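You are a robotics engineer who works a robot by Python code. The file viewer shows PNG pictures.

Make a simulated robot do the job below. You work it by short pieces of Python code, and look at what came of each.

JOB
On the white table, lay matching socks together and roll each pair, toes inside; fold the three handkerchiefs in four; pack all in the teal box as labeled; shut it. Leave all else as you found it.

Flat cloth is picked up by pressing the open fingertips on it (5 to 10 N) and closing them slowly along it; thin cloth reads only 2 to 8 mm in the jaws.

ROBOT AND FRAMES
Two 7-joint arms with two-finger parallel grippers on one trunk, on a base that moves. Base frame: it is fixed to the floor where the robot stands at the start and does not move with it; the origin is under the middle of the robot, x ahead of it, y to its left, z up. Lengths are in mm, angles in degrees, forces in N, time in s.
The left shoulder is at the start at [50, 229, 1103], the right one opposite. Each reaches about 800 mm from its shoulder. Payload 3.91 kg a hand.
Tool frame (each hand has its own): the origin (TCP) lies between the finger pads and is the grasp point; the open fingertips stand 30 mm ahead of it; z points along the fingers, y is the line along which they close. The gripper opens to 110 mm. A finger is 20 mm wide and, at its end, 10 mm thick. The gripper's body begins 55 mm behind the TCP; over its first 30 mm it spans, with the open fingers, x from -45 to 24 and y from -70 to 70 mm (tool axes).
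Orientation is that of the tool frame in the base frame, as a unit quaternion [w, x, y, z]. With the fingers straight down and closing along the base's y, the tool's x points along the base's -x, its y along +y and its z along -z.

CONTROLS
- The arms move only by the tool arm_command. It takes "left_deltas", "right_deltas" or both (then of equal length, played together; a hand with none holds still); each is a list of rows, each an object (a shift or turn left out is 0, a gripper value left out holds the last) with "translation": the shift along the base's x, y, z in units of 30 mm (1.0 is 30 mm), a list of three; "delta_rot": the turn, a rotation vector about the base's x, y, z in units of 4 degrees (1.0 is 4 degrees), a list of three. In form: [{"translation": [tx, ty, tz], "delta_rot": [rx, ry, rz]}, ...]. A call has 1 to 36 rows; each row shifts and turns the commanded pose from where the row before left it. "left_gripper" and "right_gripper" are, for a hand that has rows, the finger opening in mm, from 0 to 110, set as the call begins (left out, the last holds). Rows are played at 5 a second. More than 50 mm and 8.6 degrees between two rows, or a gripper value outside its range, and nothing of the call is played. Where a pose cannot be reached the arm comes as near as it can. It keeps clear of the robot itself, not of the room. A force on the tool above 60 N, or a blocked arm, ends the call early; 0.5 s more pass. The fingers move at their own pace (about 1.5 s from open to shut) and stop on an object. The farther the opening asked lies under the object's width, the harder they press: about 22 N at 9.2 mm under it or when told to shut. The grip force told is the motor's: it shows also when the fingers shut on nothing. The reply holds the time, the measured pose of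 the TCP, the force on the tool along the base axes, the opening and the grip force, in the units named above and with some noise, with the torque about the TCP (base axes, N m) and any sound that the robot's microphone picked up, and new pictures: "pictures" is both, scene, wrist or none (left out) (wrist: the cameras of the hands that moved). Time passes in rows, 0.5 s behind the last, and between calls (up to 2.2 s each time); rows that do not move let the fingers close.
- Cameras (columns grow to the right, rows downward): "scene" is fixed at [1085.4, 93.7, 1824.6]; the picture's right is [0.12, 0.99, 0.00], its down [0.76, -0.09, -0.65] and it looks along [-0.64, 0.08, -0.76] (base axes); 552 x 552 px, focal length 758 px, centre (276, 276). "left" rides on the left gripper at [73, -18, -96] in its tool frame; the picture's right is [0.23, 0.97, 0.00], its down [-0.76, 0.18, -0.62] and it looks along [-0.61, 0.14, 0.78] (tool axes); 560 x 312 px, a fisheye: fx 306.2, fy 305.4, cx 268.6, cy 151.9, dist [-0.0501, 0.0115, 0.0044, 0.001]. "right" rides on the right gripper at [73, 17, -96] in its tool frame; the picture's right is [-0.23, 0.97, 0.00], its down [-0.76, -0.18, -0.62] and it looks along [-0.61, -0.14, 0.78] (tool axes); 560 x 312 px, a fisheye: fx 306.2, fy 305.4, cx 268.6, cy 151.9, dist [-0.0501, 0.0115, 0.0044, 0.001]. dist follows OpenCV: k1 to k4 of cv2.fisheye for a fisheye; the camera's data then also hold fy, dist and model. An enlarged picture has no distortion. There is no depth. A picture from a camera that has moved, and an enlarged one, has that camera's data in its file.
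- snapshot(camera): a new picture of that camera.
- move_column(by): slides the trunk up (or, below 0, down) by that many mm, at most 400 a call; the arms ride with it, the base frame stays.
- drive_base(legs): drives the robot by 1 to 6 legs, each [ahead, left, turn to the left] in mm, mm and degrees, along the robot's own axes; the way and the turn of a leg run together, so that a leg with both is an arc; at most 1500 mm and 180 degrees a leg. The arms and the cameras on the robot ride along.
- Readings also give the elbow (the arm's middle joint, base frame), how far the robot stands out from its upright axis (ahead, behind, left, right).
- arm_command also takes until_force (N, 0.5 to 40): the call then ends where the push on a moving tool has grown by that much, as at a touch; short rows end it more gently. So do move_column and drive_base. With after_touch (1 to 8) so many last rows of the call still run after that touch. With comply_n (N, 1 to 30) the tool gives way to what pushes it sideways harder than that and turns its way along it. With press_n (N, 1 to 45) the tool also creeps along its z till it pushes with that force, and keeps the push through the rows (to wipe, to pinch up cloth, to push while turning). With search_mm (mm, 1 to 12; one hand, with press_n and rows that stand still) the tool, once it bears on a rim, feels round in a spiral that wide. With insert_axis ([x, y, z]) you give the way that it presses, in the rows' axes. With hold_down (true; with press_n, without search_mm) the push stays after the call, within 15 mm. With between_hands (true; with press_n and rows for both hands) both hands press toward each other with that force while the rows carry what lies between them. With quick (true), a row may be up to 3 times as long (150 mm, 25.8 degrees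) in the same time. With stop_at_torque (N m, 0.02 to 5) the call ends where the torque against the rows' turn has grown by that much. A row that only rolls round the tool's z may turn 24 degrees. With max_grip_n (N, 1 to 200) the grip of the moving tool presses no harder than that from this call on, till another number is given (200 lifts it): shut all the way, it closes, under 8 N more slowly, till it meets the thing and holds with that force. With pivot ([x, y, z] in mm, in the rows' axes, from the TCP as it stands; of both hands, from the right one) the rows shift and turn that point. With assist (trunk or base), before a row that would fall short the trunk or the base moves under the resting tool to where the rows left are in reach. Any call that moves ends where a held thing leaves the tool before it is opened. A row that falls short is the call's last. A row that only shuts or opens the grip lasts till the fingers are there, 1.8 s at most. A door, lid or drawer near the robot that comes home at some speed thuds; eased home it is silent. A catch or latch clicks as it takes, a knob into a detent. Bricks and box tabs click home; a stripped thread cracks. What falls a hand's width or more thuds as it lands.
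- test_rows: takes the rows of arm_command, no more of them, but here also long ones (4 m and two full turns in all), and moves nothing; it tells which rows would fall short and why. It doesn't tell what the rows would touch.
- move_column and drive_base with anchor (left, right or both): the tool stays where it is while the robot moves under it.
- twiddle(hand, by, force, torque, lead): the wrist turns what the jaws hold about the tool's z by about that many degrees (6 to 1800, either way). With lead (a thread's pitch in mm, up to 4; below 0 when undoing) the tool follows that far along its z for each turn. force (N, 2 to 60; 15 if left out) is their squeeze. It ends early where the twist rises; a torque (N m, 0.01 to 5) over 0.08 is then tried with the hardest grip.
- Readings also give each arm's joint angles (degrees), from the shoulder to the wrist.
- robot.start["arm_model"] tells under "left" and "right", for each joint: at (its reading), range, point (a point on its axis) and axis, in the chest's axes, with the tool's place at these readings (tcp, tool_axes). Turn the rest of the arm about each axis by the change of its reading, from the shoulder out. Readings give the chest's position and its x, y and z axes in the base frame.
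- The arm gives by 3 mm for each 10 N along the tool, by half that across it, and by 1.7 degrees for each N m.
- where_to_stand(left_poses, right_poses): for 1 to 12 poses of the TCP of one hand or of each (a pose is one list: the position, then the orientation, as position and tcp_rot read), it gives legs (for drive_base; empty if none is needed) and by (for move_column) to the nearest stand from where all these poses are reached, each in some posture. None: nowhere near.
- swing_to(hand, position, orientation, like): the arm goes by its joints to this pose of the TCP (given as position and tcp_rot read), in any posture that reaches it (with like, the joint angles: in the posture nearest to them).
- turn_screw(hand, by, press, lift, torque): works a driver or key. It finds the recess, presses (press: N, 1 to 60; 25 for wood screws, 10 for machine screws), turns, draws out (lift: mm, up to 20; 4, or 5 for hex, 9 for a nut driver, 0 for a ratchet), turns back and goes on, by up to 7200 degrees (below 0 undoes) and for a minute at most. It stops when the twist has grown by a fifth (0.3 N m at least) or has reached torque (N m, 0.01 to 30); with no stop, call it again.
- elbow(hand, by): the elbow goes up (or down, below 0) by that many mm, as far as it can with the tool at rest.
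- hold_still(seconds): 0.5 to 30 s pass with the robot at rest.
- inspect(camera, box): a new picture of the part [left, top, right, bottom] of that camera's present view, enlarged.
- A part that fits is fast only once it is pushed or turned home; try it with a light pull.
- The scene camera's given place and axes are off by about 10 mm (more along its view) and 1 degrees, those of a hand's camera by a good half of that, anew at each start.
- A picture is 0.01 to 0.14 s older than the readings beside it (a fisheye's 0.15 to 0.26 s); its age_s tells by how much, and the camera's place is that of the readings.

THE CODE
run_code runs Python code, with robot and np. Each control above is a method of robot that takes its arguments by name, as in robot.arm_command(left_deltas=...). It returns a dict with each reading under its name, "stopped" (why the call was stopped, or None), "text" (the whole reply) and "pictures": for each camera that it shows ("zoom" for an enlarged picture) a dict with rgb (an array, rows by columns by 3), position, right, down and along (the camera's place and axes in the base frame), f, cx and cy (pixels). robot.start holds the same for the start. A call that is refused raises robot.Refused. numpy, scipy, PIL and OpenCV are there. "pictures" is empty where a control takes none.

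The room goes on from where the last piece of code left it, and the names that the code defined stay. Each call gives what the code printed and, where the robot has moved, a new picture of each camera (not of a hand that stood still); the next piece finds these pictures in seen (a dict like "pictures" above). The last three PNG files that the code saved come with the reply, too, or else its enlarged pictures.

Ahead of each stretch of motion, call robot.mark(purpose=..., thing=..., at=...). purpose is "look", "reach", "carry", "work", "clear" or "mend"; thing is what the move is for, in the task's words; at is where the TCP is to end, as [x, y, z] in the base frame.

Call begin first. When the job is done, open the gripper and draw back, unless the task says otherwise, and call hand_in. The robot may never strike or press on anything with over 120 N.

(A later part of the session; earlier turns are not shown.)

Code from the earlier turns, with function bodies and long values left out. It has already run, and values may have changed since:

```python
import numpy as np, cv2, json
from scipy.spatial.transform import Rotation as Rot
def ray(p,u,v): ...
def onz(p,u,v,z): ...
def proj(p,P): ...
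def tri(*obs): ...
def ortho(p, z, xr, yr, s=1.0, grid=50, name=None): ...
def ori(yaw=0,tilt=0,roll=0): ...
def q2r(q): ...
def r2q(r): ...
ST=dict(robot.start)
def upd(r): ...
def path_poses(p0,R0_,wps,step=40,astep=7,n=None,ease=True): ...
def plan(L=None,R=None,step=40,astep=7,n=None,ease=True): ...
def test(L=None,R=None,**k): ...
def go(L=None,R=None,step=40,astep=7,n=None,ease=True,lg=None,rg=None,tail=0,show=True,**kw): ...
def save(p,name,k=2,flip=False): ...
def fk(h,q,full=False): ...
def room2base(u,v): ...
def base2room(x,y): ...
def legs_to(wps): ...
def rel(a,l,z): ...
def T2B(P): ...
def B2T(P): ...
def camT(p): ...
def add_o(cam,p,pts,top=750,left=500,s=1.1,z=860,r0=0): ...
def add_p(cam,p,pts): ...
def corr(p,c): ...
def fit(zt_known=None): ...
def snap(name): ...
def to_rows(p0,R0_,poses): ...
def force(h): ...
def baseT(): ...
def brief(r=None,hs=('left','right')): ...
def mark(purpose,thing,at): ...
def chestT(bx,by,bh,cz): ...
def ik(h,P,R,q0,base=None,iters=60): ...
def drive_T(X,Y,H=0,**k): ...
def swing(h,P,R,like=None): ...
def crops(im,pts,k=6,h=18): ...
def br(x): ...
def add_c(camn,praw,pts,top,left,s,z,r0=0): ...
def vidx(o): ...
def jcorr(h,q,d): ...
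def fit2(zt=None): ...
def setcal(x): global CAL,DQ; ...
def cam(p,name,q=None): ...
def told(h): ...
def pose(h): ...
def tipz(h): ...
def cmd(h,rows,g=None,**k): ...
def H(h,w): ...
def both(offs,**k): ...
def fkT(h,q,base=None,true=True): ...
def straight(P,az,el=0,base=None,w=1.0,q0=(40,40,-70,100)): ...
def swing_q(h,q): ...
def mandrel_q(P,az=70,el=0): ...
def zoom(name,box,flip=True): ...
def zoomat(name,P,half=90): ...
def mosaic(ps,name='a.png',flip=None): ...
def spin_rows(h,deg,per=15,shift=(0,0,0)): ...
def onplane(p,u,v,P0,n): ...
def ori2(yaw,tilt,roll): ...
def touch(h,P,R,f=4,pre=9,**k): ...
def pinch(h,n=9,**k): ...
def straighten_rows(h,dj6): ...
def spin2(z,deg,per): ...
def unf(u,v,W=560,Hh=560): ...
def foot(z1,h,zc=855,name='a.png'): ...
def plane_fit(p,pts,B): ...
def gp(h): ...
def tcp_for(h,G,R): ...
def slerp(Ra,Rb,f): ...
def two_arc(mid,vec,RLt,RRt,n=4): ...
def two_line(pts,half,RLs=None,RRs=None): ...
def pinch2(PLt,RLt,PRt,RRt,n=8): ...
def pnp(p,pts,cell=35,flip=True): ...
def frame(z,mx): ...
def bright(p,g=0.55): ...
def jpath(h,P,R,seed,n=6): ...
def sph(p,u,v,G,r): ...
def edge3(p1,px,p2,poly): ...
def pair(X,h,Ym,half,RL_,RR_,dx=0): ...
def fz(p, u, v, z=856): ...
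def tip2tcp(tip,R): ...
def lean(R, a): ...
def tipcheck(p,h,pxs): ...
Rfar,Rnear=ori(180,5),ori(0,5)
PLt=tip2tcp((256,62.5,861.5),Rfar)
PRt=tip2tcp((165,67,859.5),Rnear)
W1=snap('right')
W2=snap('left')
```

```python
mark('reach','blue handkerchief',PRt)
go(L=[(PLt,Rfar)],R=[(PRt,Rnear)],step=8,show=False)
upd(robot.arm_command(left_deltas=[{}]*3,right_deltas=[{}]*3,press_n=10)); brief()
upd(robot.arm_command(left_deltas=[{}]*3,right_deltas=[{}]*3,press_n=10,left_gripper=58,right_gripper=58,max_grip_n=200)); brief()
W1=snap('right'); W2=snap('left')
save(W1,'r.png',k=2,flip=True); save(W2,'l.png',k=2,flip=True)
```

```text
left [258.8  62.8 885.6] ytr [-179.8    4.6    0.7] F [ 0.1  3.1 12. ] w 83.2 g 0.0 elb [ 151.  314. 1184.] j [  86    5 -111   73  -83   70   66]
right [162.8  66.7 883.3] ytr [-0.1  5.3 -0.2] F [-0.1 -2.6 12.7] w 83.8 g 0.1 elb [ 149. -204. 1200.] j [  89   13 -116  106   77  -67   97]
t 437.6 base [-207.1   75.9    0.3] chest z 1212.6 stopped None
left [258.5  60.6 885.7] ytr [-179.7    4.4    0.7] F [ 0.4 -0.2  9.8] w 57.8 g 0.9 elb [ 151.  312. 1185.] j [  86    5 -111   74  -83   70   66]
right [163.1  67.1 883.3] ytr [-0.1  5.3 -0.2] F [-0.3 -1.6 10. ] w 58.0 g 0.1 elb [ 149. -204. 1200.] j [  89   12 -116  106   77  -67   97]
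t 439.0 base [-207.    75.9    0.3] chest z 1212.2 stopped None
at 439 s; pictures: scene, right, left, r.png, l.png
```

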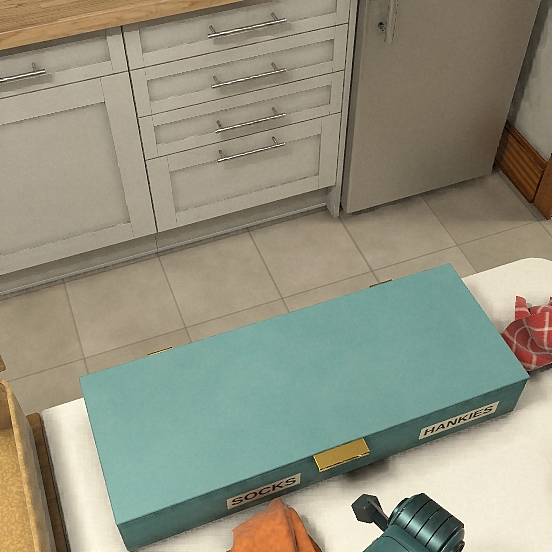

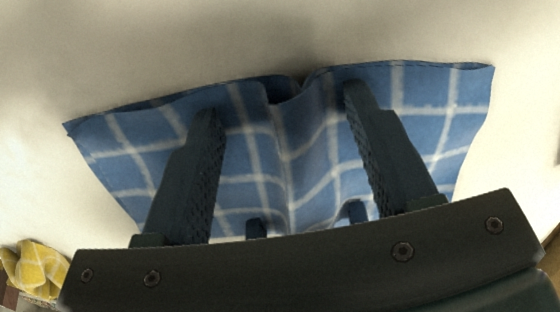

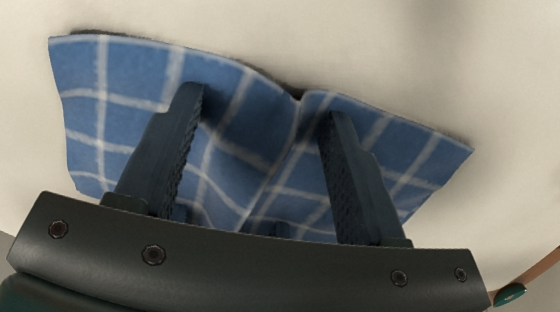

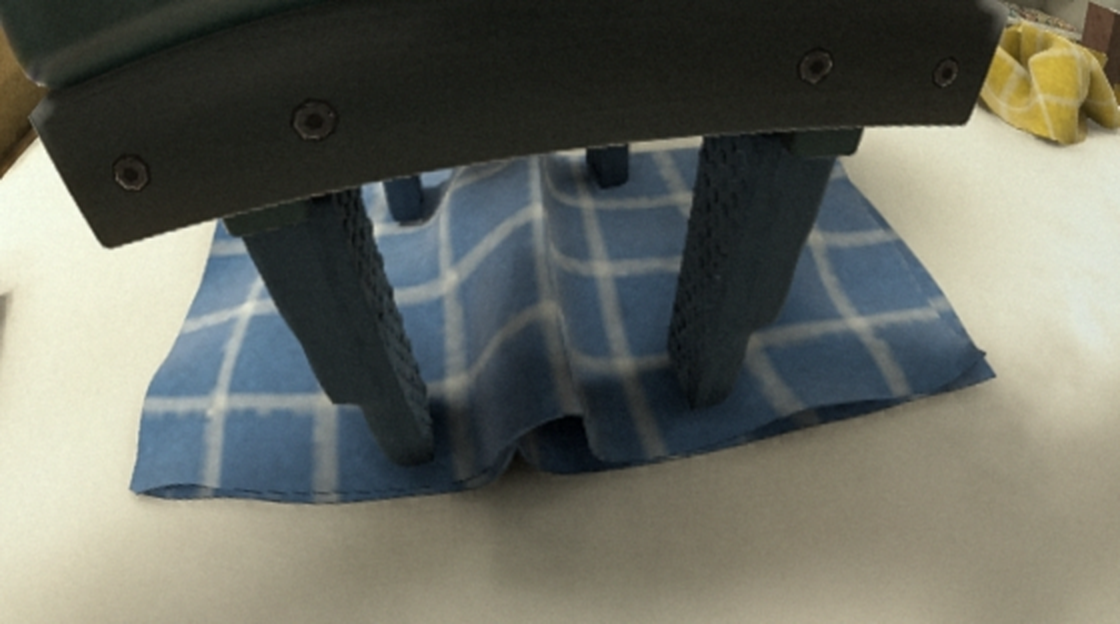

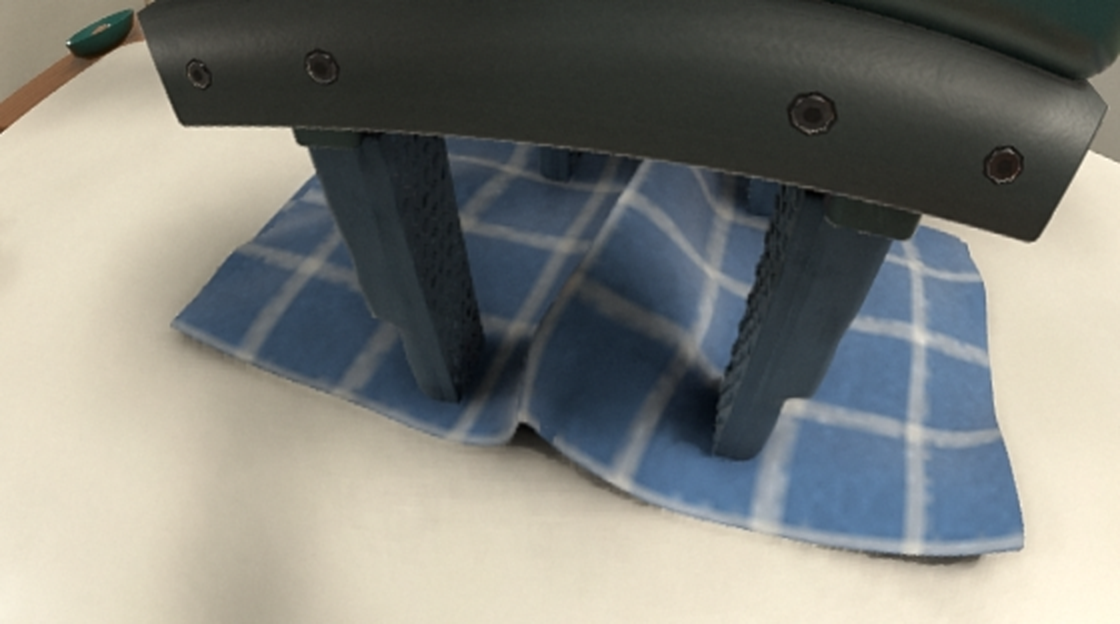

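```python
upd(robot.arm_command(left_deltas=[{}]*4,right_deltas=[{}]*4,press_n=9,left_gripper=0,right_gripper=0)); brief()
W1=snap('right'); W2=snap('left')
save(W1,'r.png',k=2,flip=True); save(W2,'l.png',k=2,flip=True)
```

```text
left [258.1  61.5 885.9] ytr [-179.8    4.6    0.3] F [ 0.1 -0.   9.6] w 12.6 g 20.3 elb [ 151.  311. 1184.] j [  86    5 -111   73  -83   70   66]
right [163.3  68.  883.3] ytr [-0.2  5.2  0. ] F [0.5 0.1 8.7] w 3.4 g 9.3 elb [ 149. -204. 1199.] j [  89   13 -116  106   76  -67   97]
t 444.8 base [-207.1   75.9    0.3] chest z 1212.3 stopped None
at 445 s; pictures: scene, right, left, r.png, l.png
```

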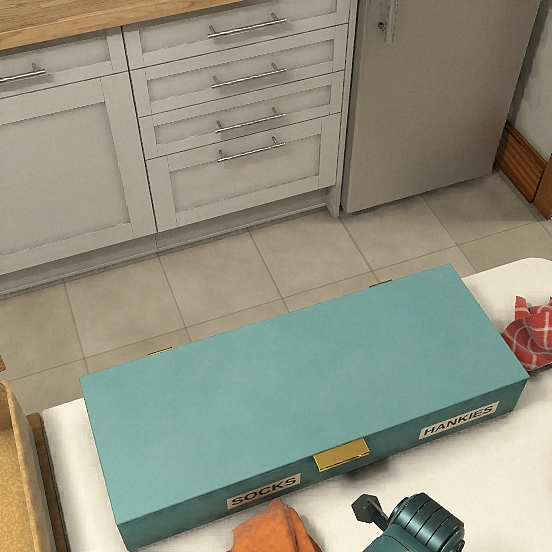

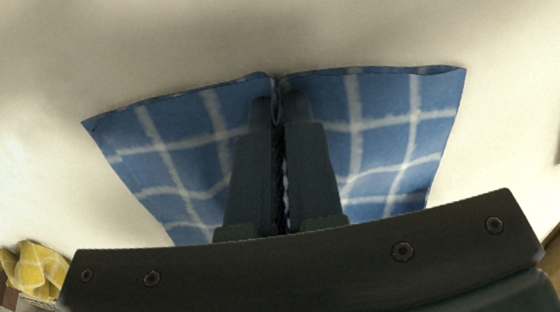

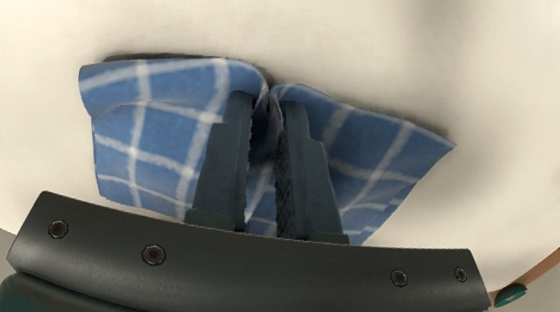

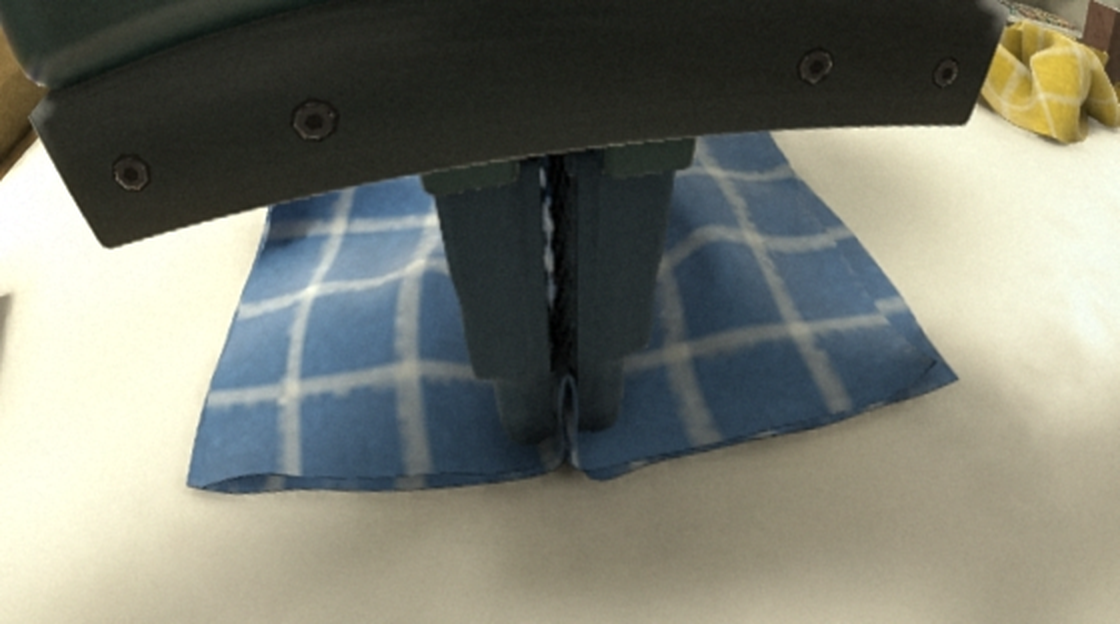

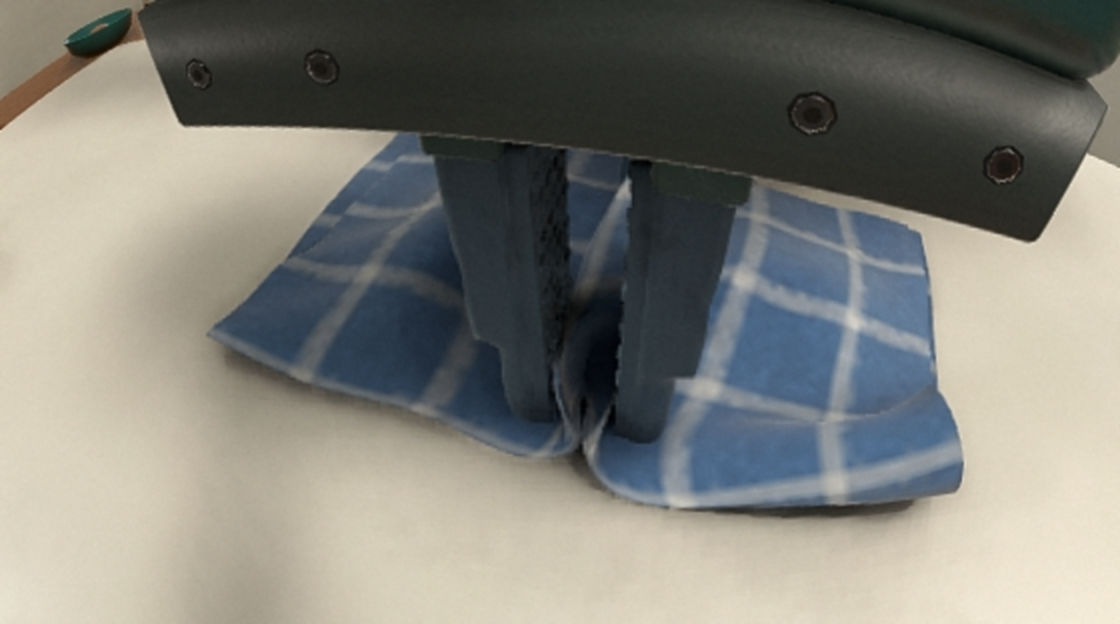

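```python
Z1=zoomat('right',(158,68,868),60); Z2=zoomat('left',(268,62,866),60)
mosaic([bright(Z1),bright(Z2)],'a.png',flip=[True,True])
for px in [(188,486),(957,378),(935,360),(270,208),(770,132),(570,468)]: print('R',px,np.round(fz(W1,*px,857),1))
for px in [(208,334),(962,490),(915,508),(920,232),(935,390),(402,134),(582,450)]: print('L',px,np.round(fz(W2,*px,858),1))
```

```text
R (188, 486) [158.2 164.3 857. ]
R (957, 378) [143.  -38.9 857. ]
R (935, 360) [150.8 -35.5 857. ]
R (270, 208) [274.5 155.5 857. ]
R (770, 132) [276.1 -44.3 857. ]
R (570, 468) [147.4  69.6 857. ]
L (208, 334) [263.7 -54.  858. ]
L (962, 490) [264.5 155.9 858. ]
L (915, 508) [270.9 141.4 858. ]
L (920, 232) [160.4 159.6 858. ]
L (935, 390) [233.7 151.4 858. ]
L (402, 134) [148.6 -42.2 858. ]
L (582, 450) [269.7  61.8 858. ]
at 445 s; pictures: a.png
```

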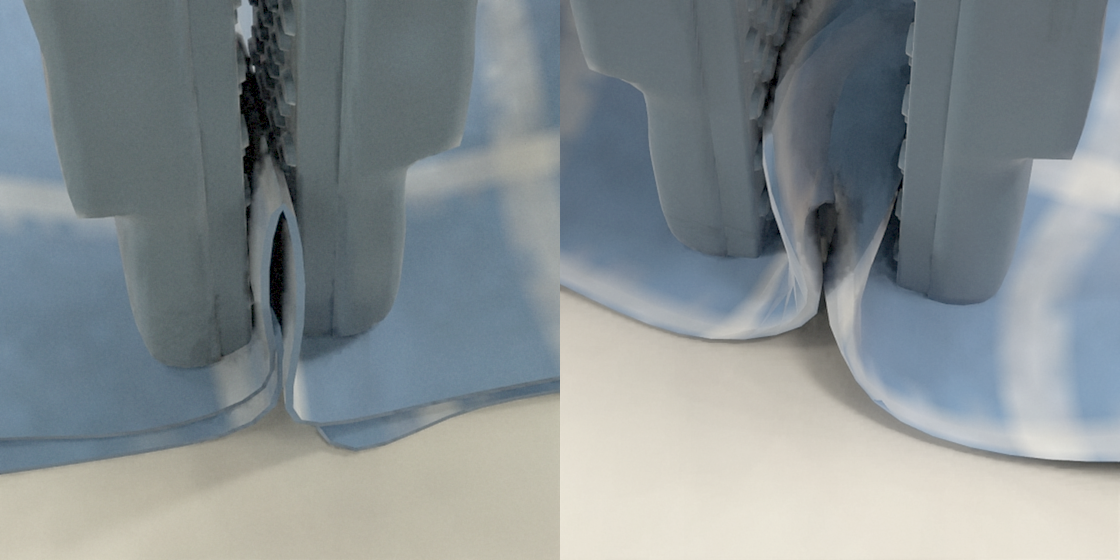

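```python
def both(y,z,a,xl=255.5,xr=165.5,dy=-5.5):
    Rl,Rr=lean(Rfar,a),lean(Rnear,a)
    return (tip2tcp((xl,y+dy,z+2),Rl),Rl),(tip2tcp((xr,y,z),Rr),Rr)
W=[both(68,900,0),both(85,965,0),both(150,985,4),both(235,985,10)]
L=[w[0] for w in W]; R=[w[1] for w in W]
print(test(L=L,R=R)['text'])
mark('work','blue handkerchief',R[-1][0])
go(L=L,R=R,step=22,tail=3)
W1=snap('right'); W2=snap('left')
save(W1,'r.png',k=2,flip=True); save(W2,'l.png',k=2,flip=True)
```

```text
9 rows: every row is in reach
every row is in reach
left [ 257.1  225.6 1012.3] ytr [-179.3    5.1   -9.9] F [0.2 0.6 0.6] w 11.1 g 17.3 elb [ 117.  436. 1267.] j [ 103   29 -110   94  -80   88   61]
right [ 162.5  228.4 1011.4] ytr [-1.   4.6 10. ] F [ 0.7 -0.3  0.3] w 3.1 g 9.1 elb [ 148. -101. 1243.] j [ 97  -6 -99  89  91 -72  96]
t 448.6 base [-207.1   75.9    0.3] chest z 1211.0 stopped None
at 449 s; pictures: scene, right, left, r.png, l.png
```

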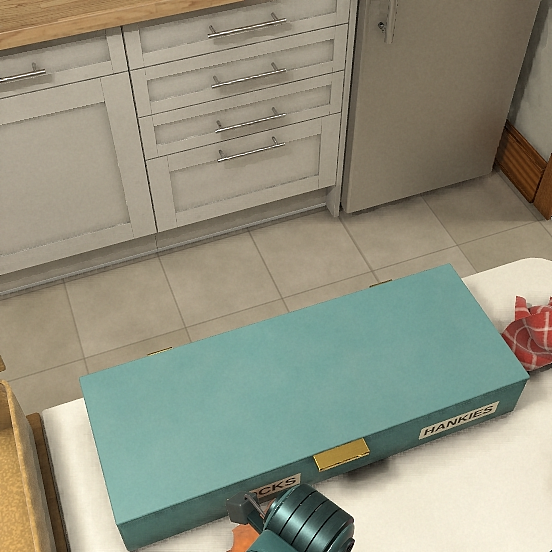

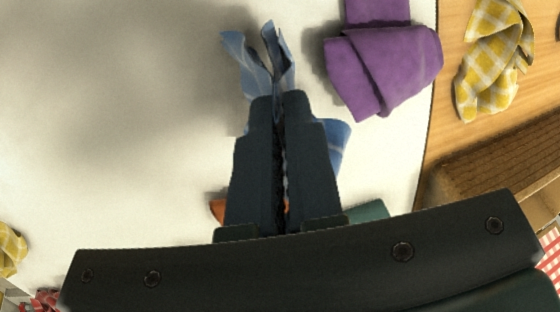

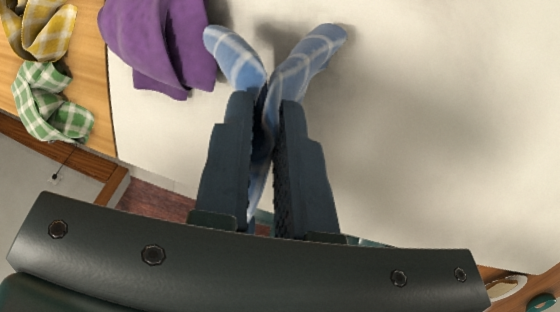

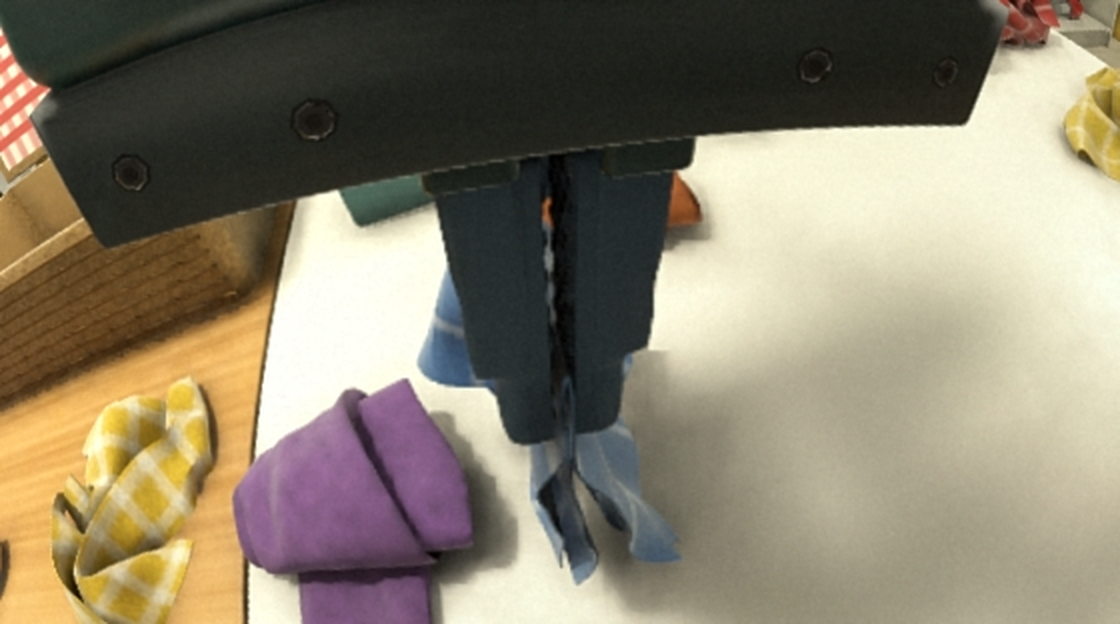

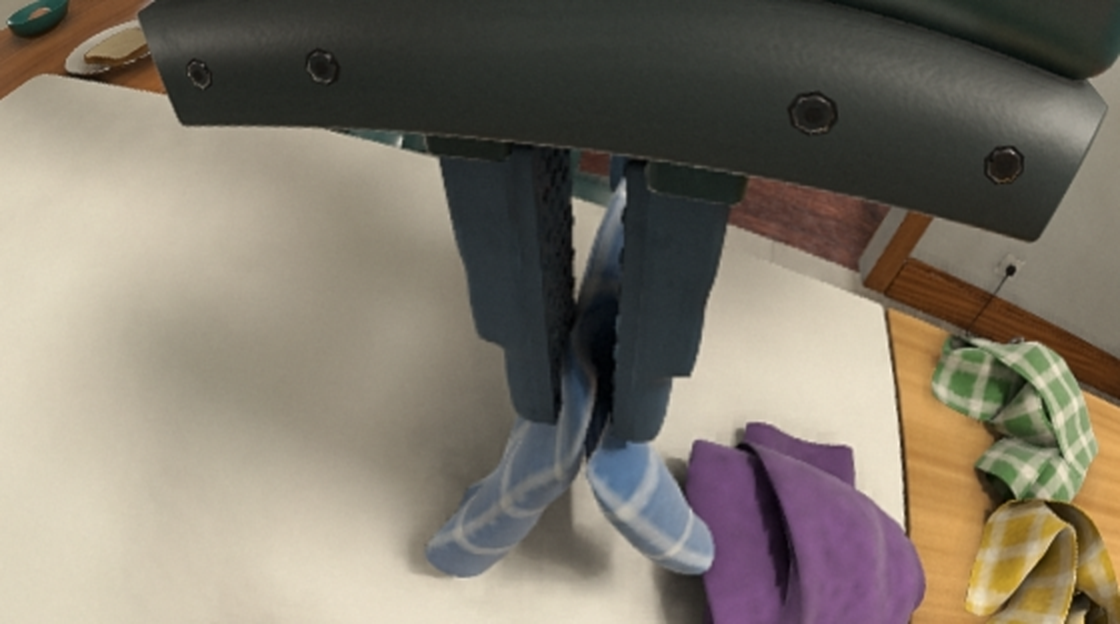

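```python
W=[both(228,980,25),both(215,970,42)]
L=[w[0] for w in W]; R=[w[1] for w in W]
W2_=[both(170,950,42),both(120,920,40),both(90,895,35),both(72,873,30)]
print(test(L=L+[w[0] for w in W2_],R=R+[w[1] for w in W2_])['text'])
q=np.array(ST['left_joint angles'],float)
for a,Ra in L+[w[0] for w in W2_]:
    q,e,el=ik('left',a,Ra,q); print(np.round(q),round(e,2),np.round(el))
```

```text
11 rows: every row is in reach
every row is in reach
[ 103.   17. -114.   88.  -81.   96.   67.] 0.13 [ 137.  381. 1273.]
[ 101.    3. -121.   77.  -82.  105.   70.] 0.23 [ 148.  305. 1261.]
[  97.   -5. -121.   68.  -81.  105.   69.] 0.07 [ 148.  261. 1238.]
[  91.  -14. -120.   56.  -83.  105.   68.] 0.14 [ 139.  216. 1206.]
[  87.  -17. -118.   50.  -85.  102.   66.] 0.02 [ 133.  201. 1185.]
[  84.  -17. -116.   47.  -86.   98.   66.] 0.0 [ 131.  198. 1171.]
at 449 s; pictures: scene
```

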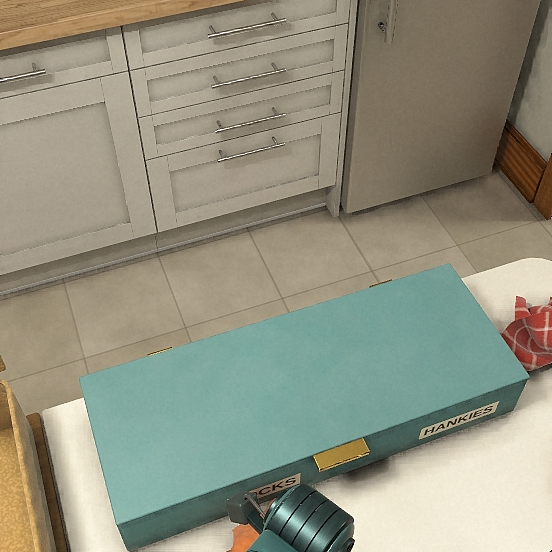

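```python
mark('work','blue handkerchief',R[-1][0])
go(L=L,R=R,step=18,astep=6,tail=2)
Z1=zoomat('right',(160,225,920),80); Z2=zoomat('left',(262,220,920),80)
mosaic([Z1,Z2],'a.png',flip=[True,True])
for Zp,h in ((Z1,'right'),(Z2,'left')):
    P,R_=pose(h); t=P+R_.apply([0,0,30]); X=150 if h=='right' else 270
    print(h,[np.round(559-np.array(proj(Zp,np.array([X,t[1],z])))) for z in (t[2],920,880,855)])
```

```text
left [257.8 188.3 993. ] ytr [-176.5    4.3  -42.1] F [-0.1  1.1  1.4] w 10.9 g 16.4 elb [ 148.  301. 1260.] j [ 101    3 -121   77  -82  106   69]
right [164.  193.2 994. ] ytr [-3.1  4.4 41.8] F [ 1.9 -0.8 -0.8] w 3.1 g 9.5 elb [ 143. -229. 1181.] j [ 85  18 -99 110  70 -42 100]
t 450.5 base [-207.1   76.     0.3] chest z 1211.5 stopped None
right [array([138., 252.]), array([326., 323.]), array([427., 362.]), array([477., 381.])]
left [array([421., 234.]), array([238., 305.]), array([137., 344.]), array([ 86., 363.])]
at 451 s; pictures: scene, right, left, a.png
```

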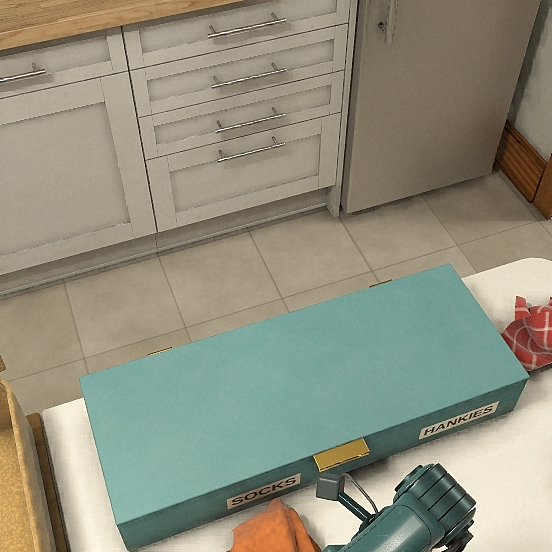

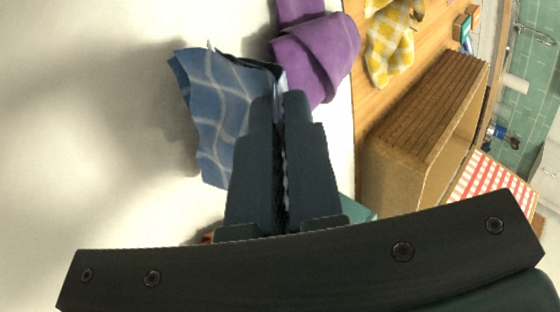

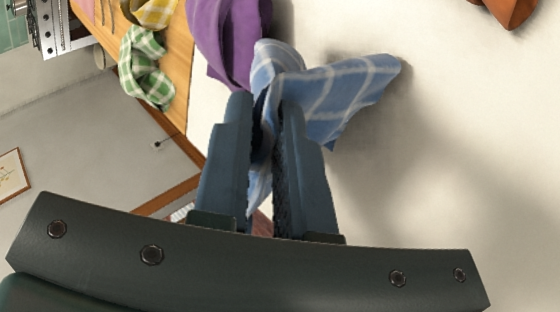

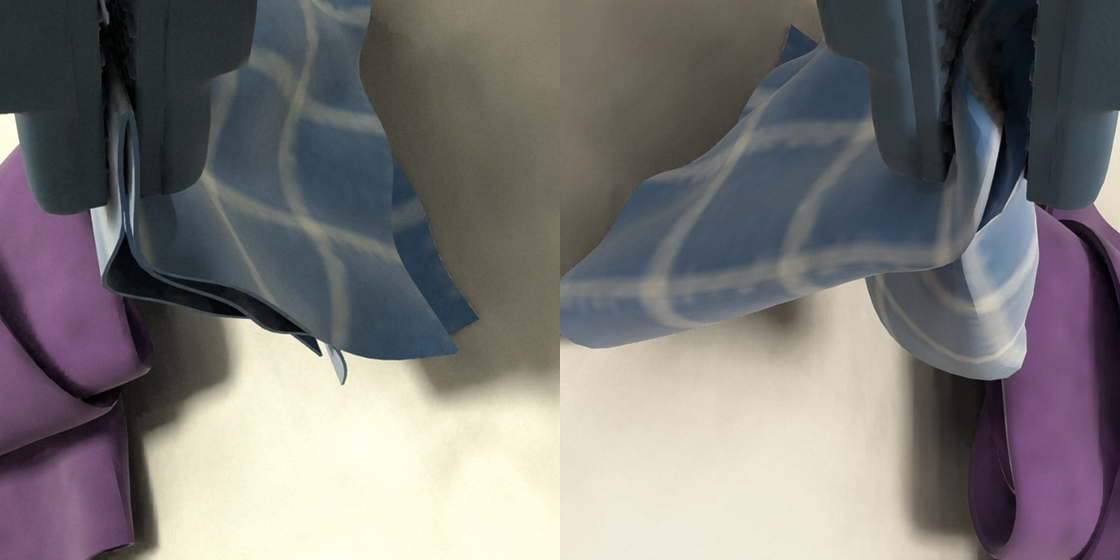

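```python
W1=snap('right'); W2=snap('left')
save(W1,'r.png',k=2,flip=True); save(W2,'l.png',k=2,flip=True)
# leading far corner seen by both cameras; leading near corner seen by both
print('far',tri((W1,203,184),(W2,400,63)))
print('near',tri((W1,168,62),(W2,332,151)))
print('near2',tri((Z1,*unf(478,322)),(Z2,*unf(231,27))))
for h in ('left','right'):
    P,R_=pose(h); print(h,P+R_.apply([0,0,30]))
```

```text
far (array([275.5, 182.1, 867.8]), [0.8, 0.8])
near (array([163.8, 204.8, 853.2]), [2.4, 2.4])
near2 (array([162.4, 205.1, 851.5]), [2.4, 2.4])
left [254.9 208.3 970.8]
right [166.8 213.1 971.8]
at 451 s; pictures: r.png, l.png
```

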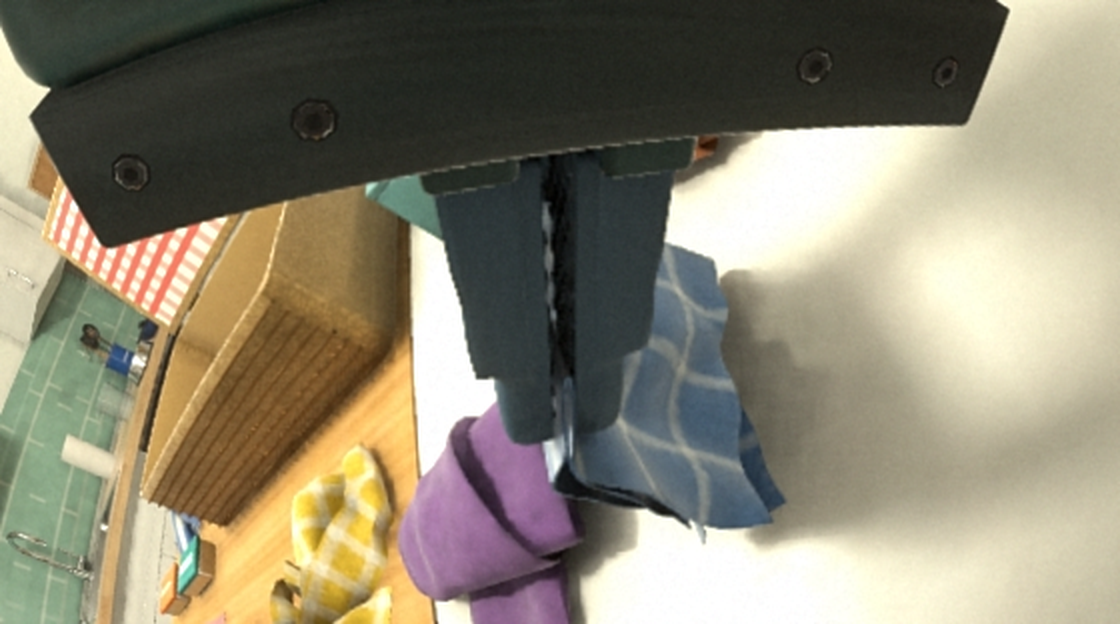

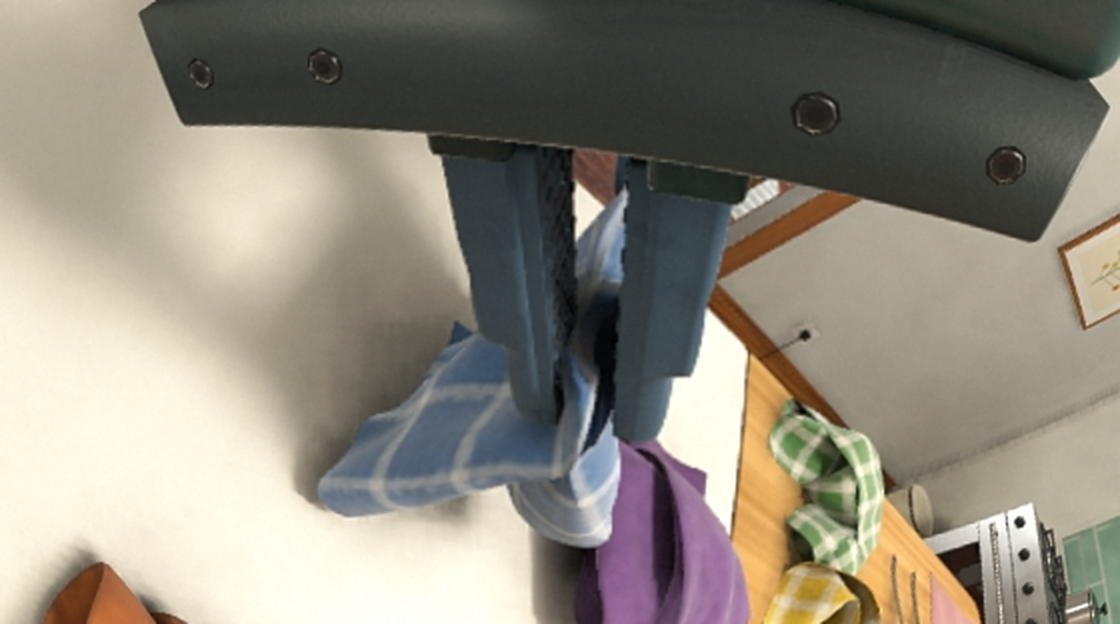

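```python
W=[both(205,971,50),both(165,961,51),both(135,948,50)]
L=[w[0] for w in W]; R=[w[1] for w in W]
print(test(L=L,R=R)['text'])
mark('work','blue handkerchief',R[-1][0])
go(L=L,R=R,step=12,astep=5,tail=1)
W1=snap('right'); W2=snap('left')
save(W1,'r.png',k=2,flip=True); save(W2,'l.png',k=2,flip=True)
```

```text
5 rows: every row is in reach
every row is in reach
left [257.8 108.2 968. ] ytr [-176.     3.4  -50.5] F [-0.7  1.1  1.7] w 10.9 g 16.3 elb [ 133.  196. 1211.] j [  92  -17 -124   53  -83  113   66]
right [163.5 110.3 966.4] ytr [-4.   3.2 50.3] F [ 2.3 -0.9 -1.1] w 3.1 g 9.5 elb [  99. -323. 1159.] j [  80   36 -103  118   72  -28   88]
t 453.7 base [-207.1   75.9    0.3] chest z 1211.1 stopped None
at 454 s; pictures: scene, right, left, r.png, l.png
```

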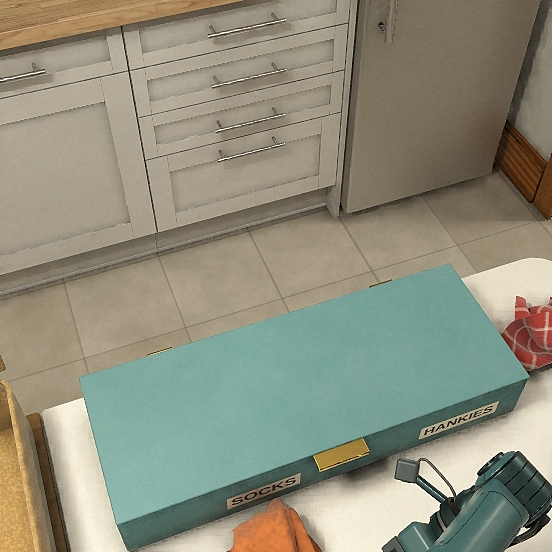

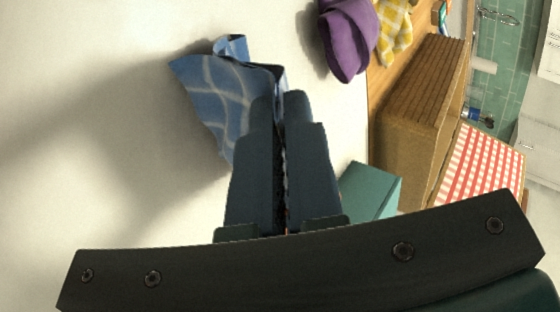

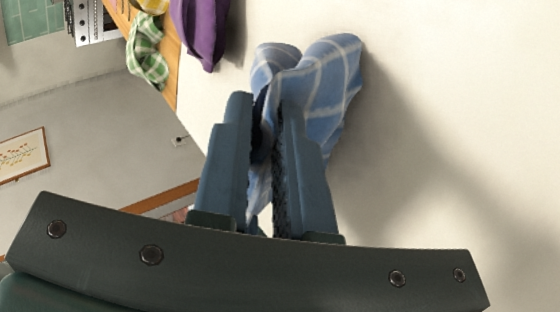

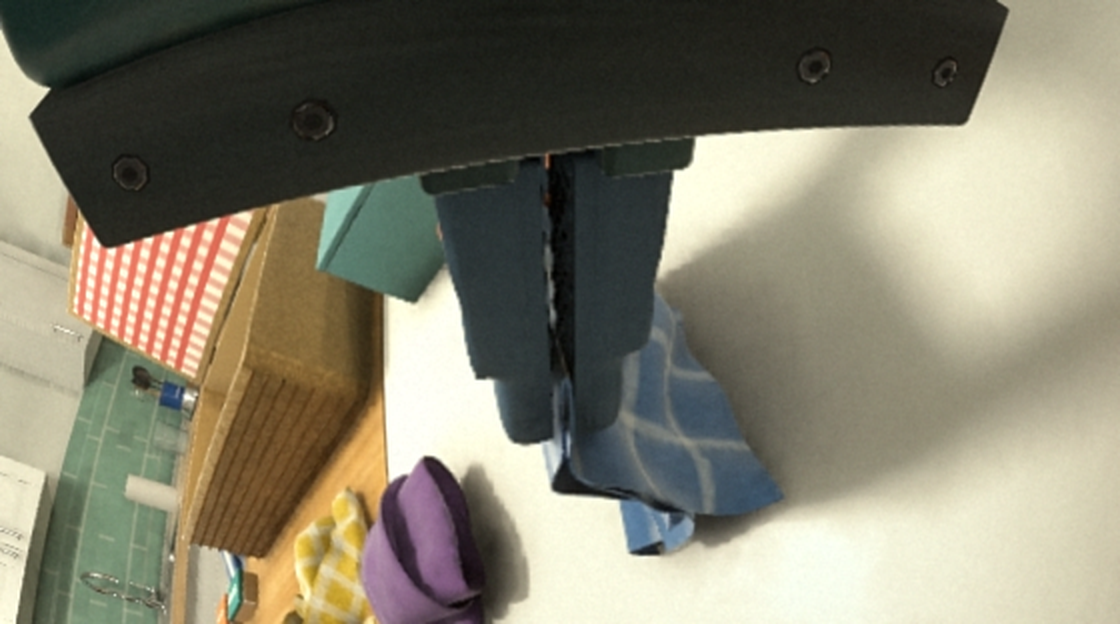

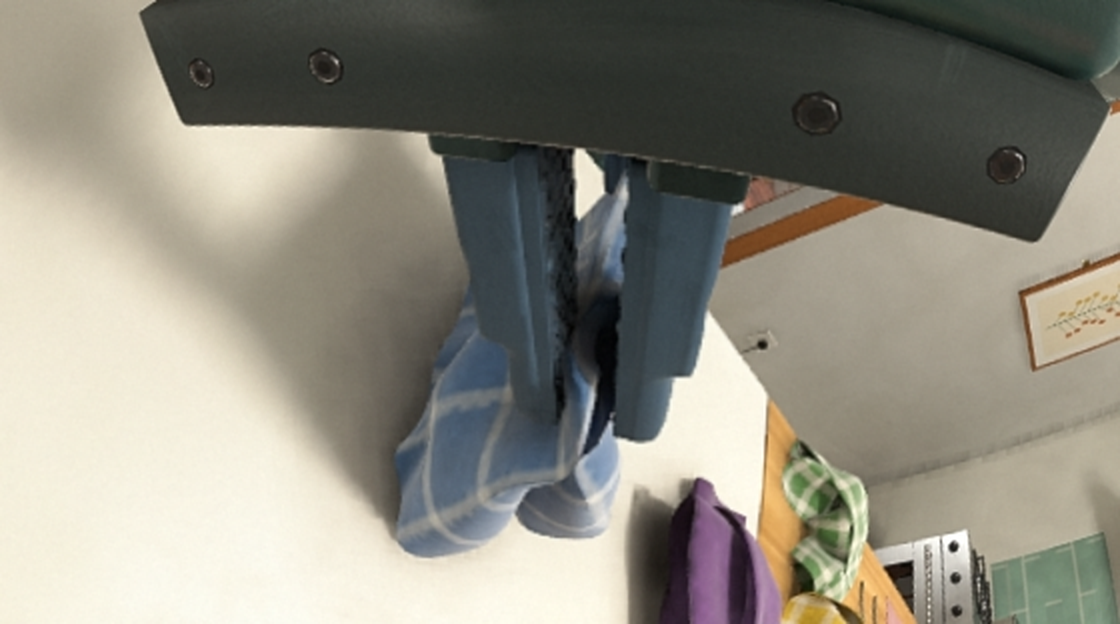

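```python
Z1=zoomat('right',(155,145,875),70); Z2=zoomat('left',(250,150,875),80)
mosaic([bright(Z1,0.7),bright(Z2,0.7)],'a.png',flip=[True,True])
for px in [(782,497),(700,515),(690,540),(630,552),(680,315),(655,293)]: print('R',px,np.round(fz(W1,*px,855),1))
for px in [(405,550),(397,460),(435,380),(465,310)]: print('L',px,np.round(fz(W2,*px,857),1))
```

```text
R (782, 497) [153.  133.7 855. ]
R (700, 515) [165.6 166.9 855. ]
R (690, 540) [159.2 174.9 855. ]
R (630, 552) [169.  204.5 855. ]
R (680, 315) [246.3 139.7 855. ]
R (655, 293) [266.4 146.  855. ]
L (405, 550) [280.2 150.9 857. ]
L (397, 460) [253.1 134.4 857. ]
L (435, 380) [216.1 134.6 857. ]
L (465, 310) [179.7 132.9 857. ]
at 454 s; pictures: a.png
```

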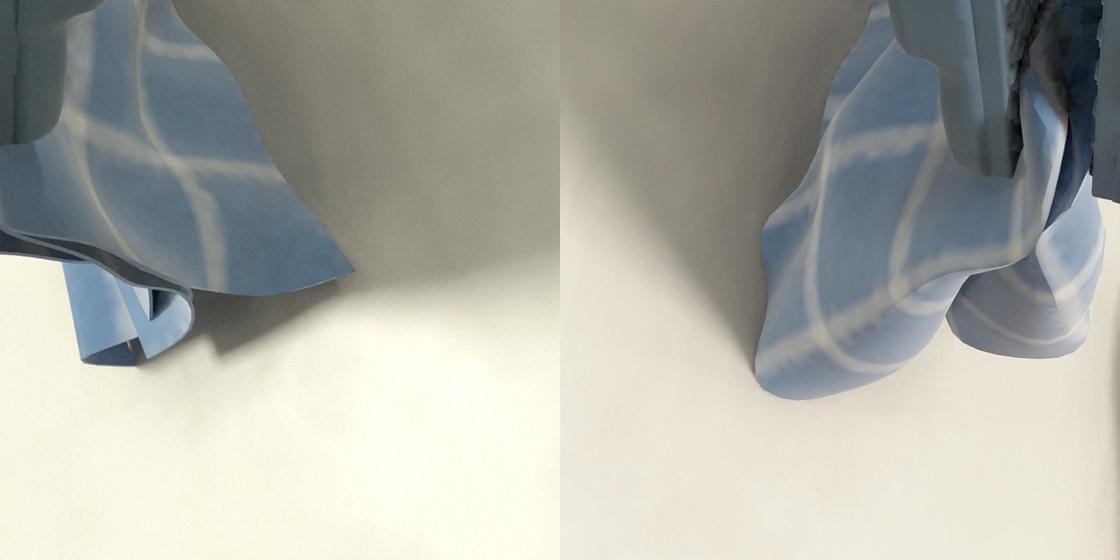

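```python
def both2(c,yaw,a,half=45.0,tl=5):
    # c: midpoint of the tips; yaw: turn of the pair about z; a: lean (fingers point to pair's +Y)
    Rz=Rot.from_euler('z',yaw,degrees=True)
    Rl,Rr=Rz*lean(ori(180,tl),a),Rz*lean(ori(0,tl),a)
    c=np.array(c,float)
    return (tip2tcp(c+Rz.apply([half,-2.5,0])+[0,0,1],Rl),Rl),(tip2tcp(c+Rz.apply([-half,2.5,0])-[0,0,1],Rr),Rr)
W=[both2((208,135,990),5,35),both2((175,160,1000),45,15),both2((112,195,1000),90,8)]
L=[w[0] for w in W]; R=[w[1] for w in W]
W2_=[both2((112,195,925),90,10),both2((190,195,900),90,20),both2((245,195,873),90,25)]
for h,i in (('left',0),('right',1)):
    q=np.array(ST[h+'_joint angles'],float)
    for w in W+W2_:
        q,e,el=ik(h,w[i][0],w[i][1],q); print(h,np.round(q),round(e,2),np.round(el))
print(test(L=L+[w[0] for w in W2_],R=R+[w[1] for w in W2_])['text'])
print(ST['stands out'])
```

```text
left [  98.   -3. -110.   67.  -80.  109.   73.] 0.01 [ 148.  271. 1247.]
left [ 95.  27. -97.  94. -75.  97. 112.] 0.0 [ 125.  430. 1236.]
left [ 97.  53. -97. 127. -78.  84. 163.] 0.05 [  42.  541. 1235.]
left [  89.   51. -103.  124.  -87.   77.  162.] 0.16 [  50.  535. 1201.]
left [  85.   40. -102.   95.  -76.   83.  144.] 0.02 [  90.  489. 1185.]
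left [  81.   29. -102.   71.  -72.   88.  131.] 0.01 [ 118.  440. 1164.]
right [  93.   30. -102.  117.   87.  -44.   85.] 0.0 [ 124. -287. 1223.]
right [ 100.   16. -100.  107.  105.  -66.   43.] 0.03 [ 144. -219. 1259.]
right [ 99.   7. -98. 103. 105. -76.   5.] 0.11 [ 151. -167. 1257.]
right [  91.    5. -104.  100.   99.  -70.    3.] 0.12 [ 155. -161. 1214.]
right [  85.    1. -103.   72.  110.  -78.  -22.] 0.05 [ 153. -139. 1177.]
right [  79.   -9. -102.   42.  113.  -87.  -41.] 0.15 [ 141.  -85. 1149.]
25 rows: every row is in reach
every row is in reach
[580.0, 300.0, 300.0, 460.0]
at 454 s; pictures: scene
```

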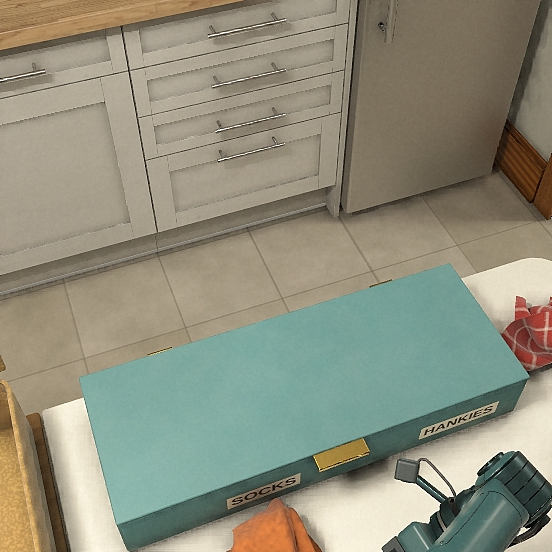

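```python
W=[both2((208,130,990),5,35),both2((175,140,1000),45,15),both2((112,155,1000),90,10)]
L=[w[0] for w in W]; R=[w[1] for w in W]
W2_=[both2((112,155,925),90,10),both2((190,155,900),90,20),both2((235,155,873),90,25)]
for h,i in (('left',0),('right',1)):
    q=np.array(ST[h+'_joint angles'],float)
    for w in W+W2_:
        q,e,el=ik(h,w[i][0],w[i][1],q); print(h,np.round(q),round(e,2),np.round(el))
t=test(L=L+[w[0] for w in W2_],R=R+[w[1] for w in W2_])['text']; print(t)
if 'every row' in t:
    mark('mend','blue handkerchief',R[-1][0])
    go(L=L,R=R,step=25,astep=7)
    mark('mend','blue handkerchief',R[-1][0]+[-163,40,0])
    drive_T(-370,116,0); brief()
    W1=snap('right'); W2=snap('left')
    save(W1,'r.png',k=2,flip=True); save(W2,'l.png',k=2,flip=True)
```

```text
left [  98.   -4. -110.   66.  -80.  109.   72.] 0.01 [ 148.  266. 1246.]
left [ 95.  24. -96.  93. -75.  97. 114.] 0.01 [ 132.  414. 1234.]
left [ 97.  44. -97. 124. -76.  83. 168.] 0.19 [  75.  509. 1237.]
left [  89.   43. -103.  122.  -87.   76.  168.] 0.09 [  80.  505. 1202.]
left [  84.   34. -101.   94.  -76.   82.  148.] 0.02 [ 108.  463. 1181.]
left [  81.   25. -101.   73.  -72.   87.  136.] 0.0 [ 125.  421. 1161.]
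right [  94.   31. -102.  118.   87.  -44.   84.] 0.22 [ 122. -292. 1224.]
right [ 100.   20. -101.  109.  105.  -66.   41.] 0.04 [ 139. -239. 1260.]
right [ 99.  14. -98. 108. 106. -76.   2.] 0.0 [ 147. -207. 1256.]
right [  92.   13. -105.  107.   98.  -70.    2.] 0.1 [ 151. -200. 1217.]
right [  86.    9. -104.   79.  109.  -78.  -22.] 0.04 [ 152. -178. 1182.]
right [  81.    1. -103.   56.  113.  -84.  -37.] 0.01 [ 149. -138. 1155.]
25 rows: every row is in reach
every row is in reach
left [ 120.2  199.9 1033.9] ytr [-88.9   5.3 -11. ] F [0.6 0.2 0.5] w 2.5 g 22.0 elb [  70.  487. 1316.] j [ 117   39 -118  123  -66   69  162]
right [ 113.3  111.3 1027.4] ytr [88.7  5.8  8.4] F [ 0.3 -0.2  0.1] w 3.1 g 9.3 elb [ 147. -206. 1251.] j [ 98  13 -98 110 104 -77   4]
t 458.2 base [-207.    75.9    0.3] chest z 1210.9 stopped None
left [ -43.9  239.2 1034.3] ytr [-89.2   5.2 -11.1] F [0.3 0.2 0.3] w 2.5 g 21.8 elb [ -93.  527. 1316.] j [ 117   39 -118  123  -66   69  162]
right [ -51.1  151.1 1027.5] ytr [88.3  5.7  8.3] F [ 0.3 -0.2  0.4] w 3.1 g 9.3 elb [ -19. -167. 1252.] j [ 98  13 -98 110 104 -77   5]
t 460.3 base [-374.   116.8    0.1] chest z 1211.2 stopped None
at 462 s; pictures: scene, right, left, r.png, l.png
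```

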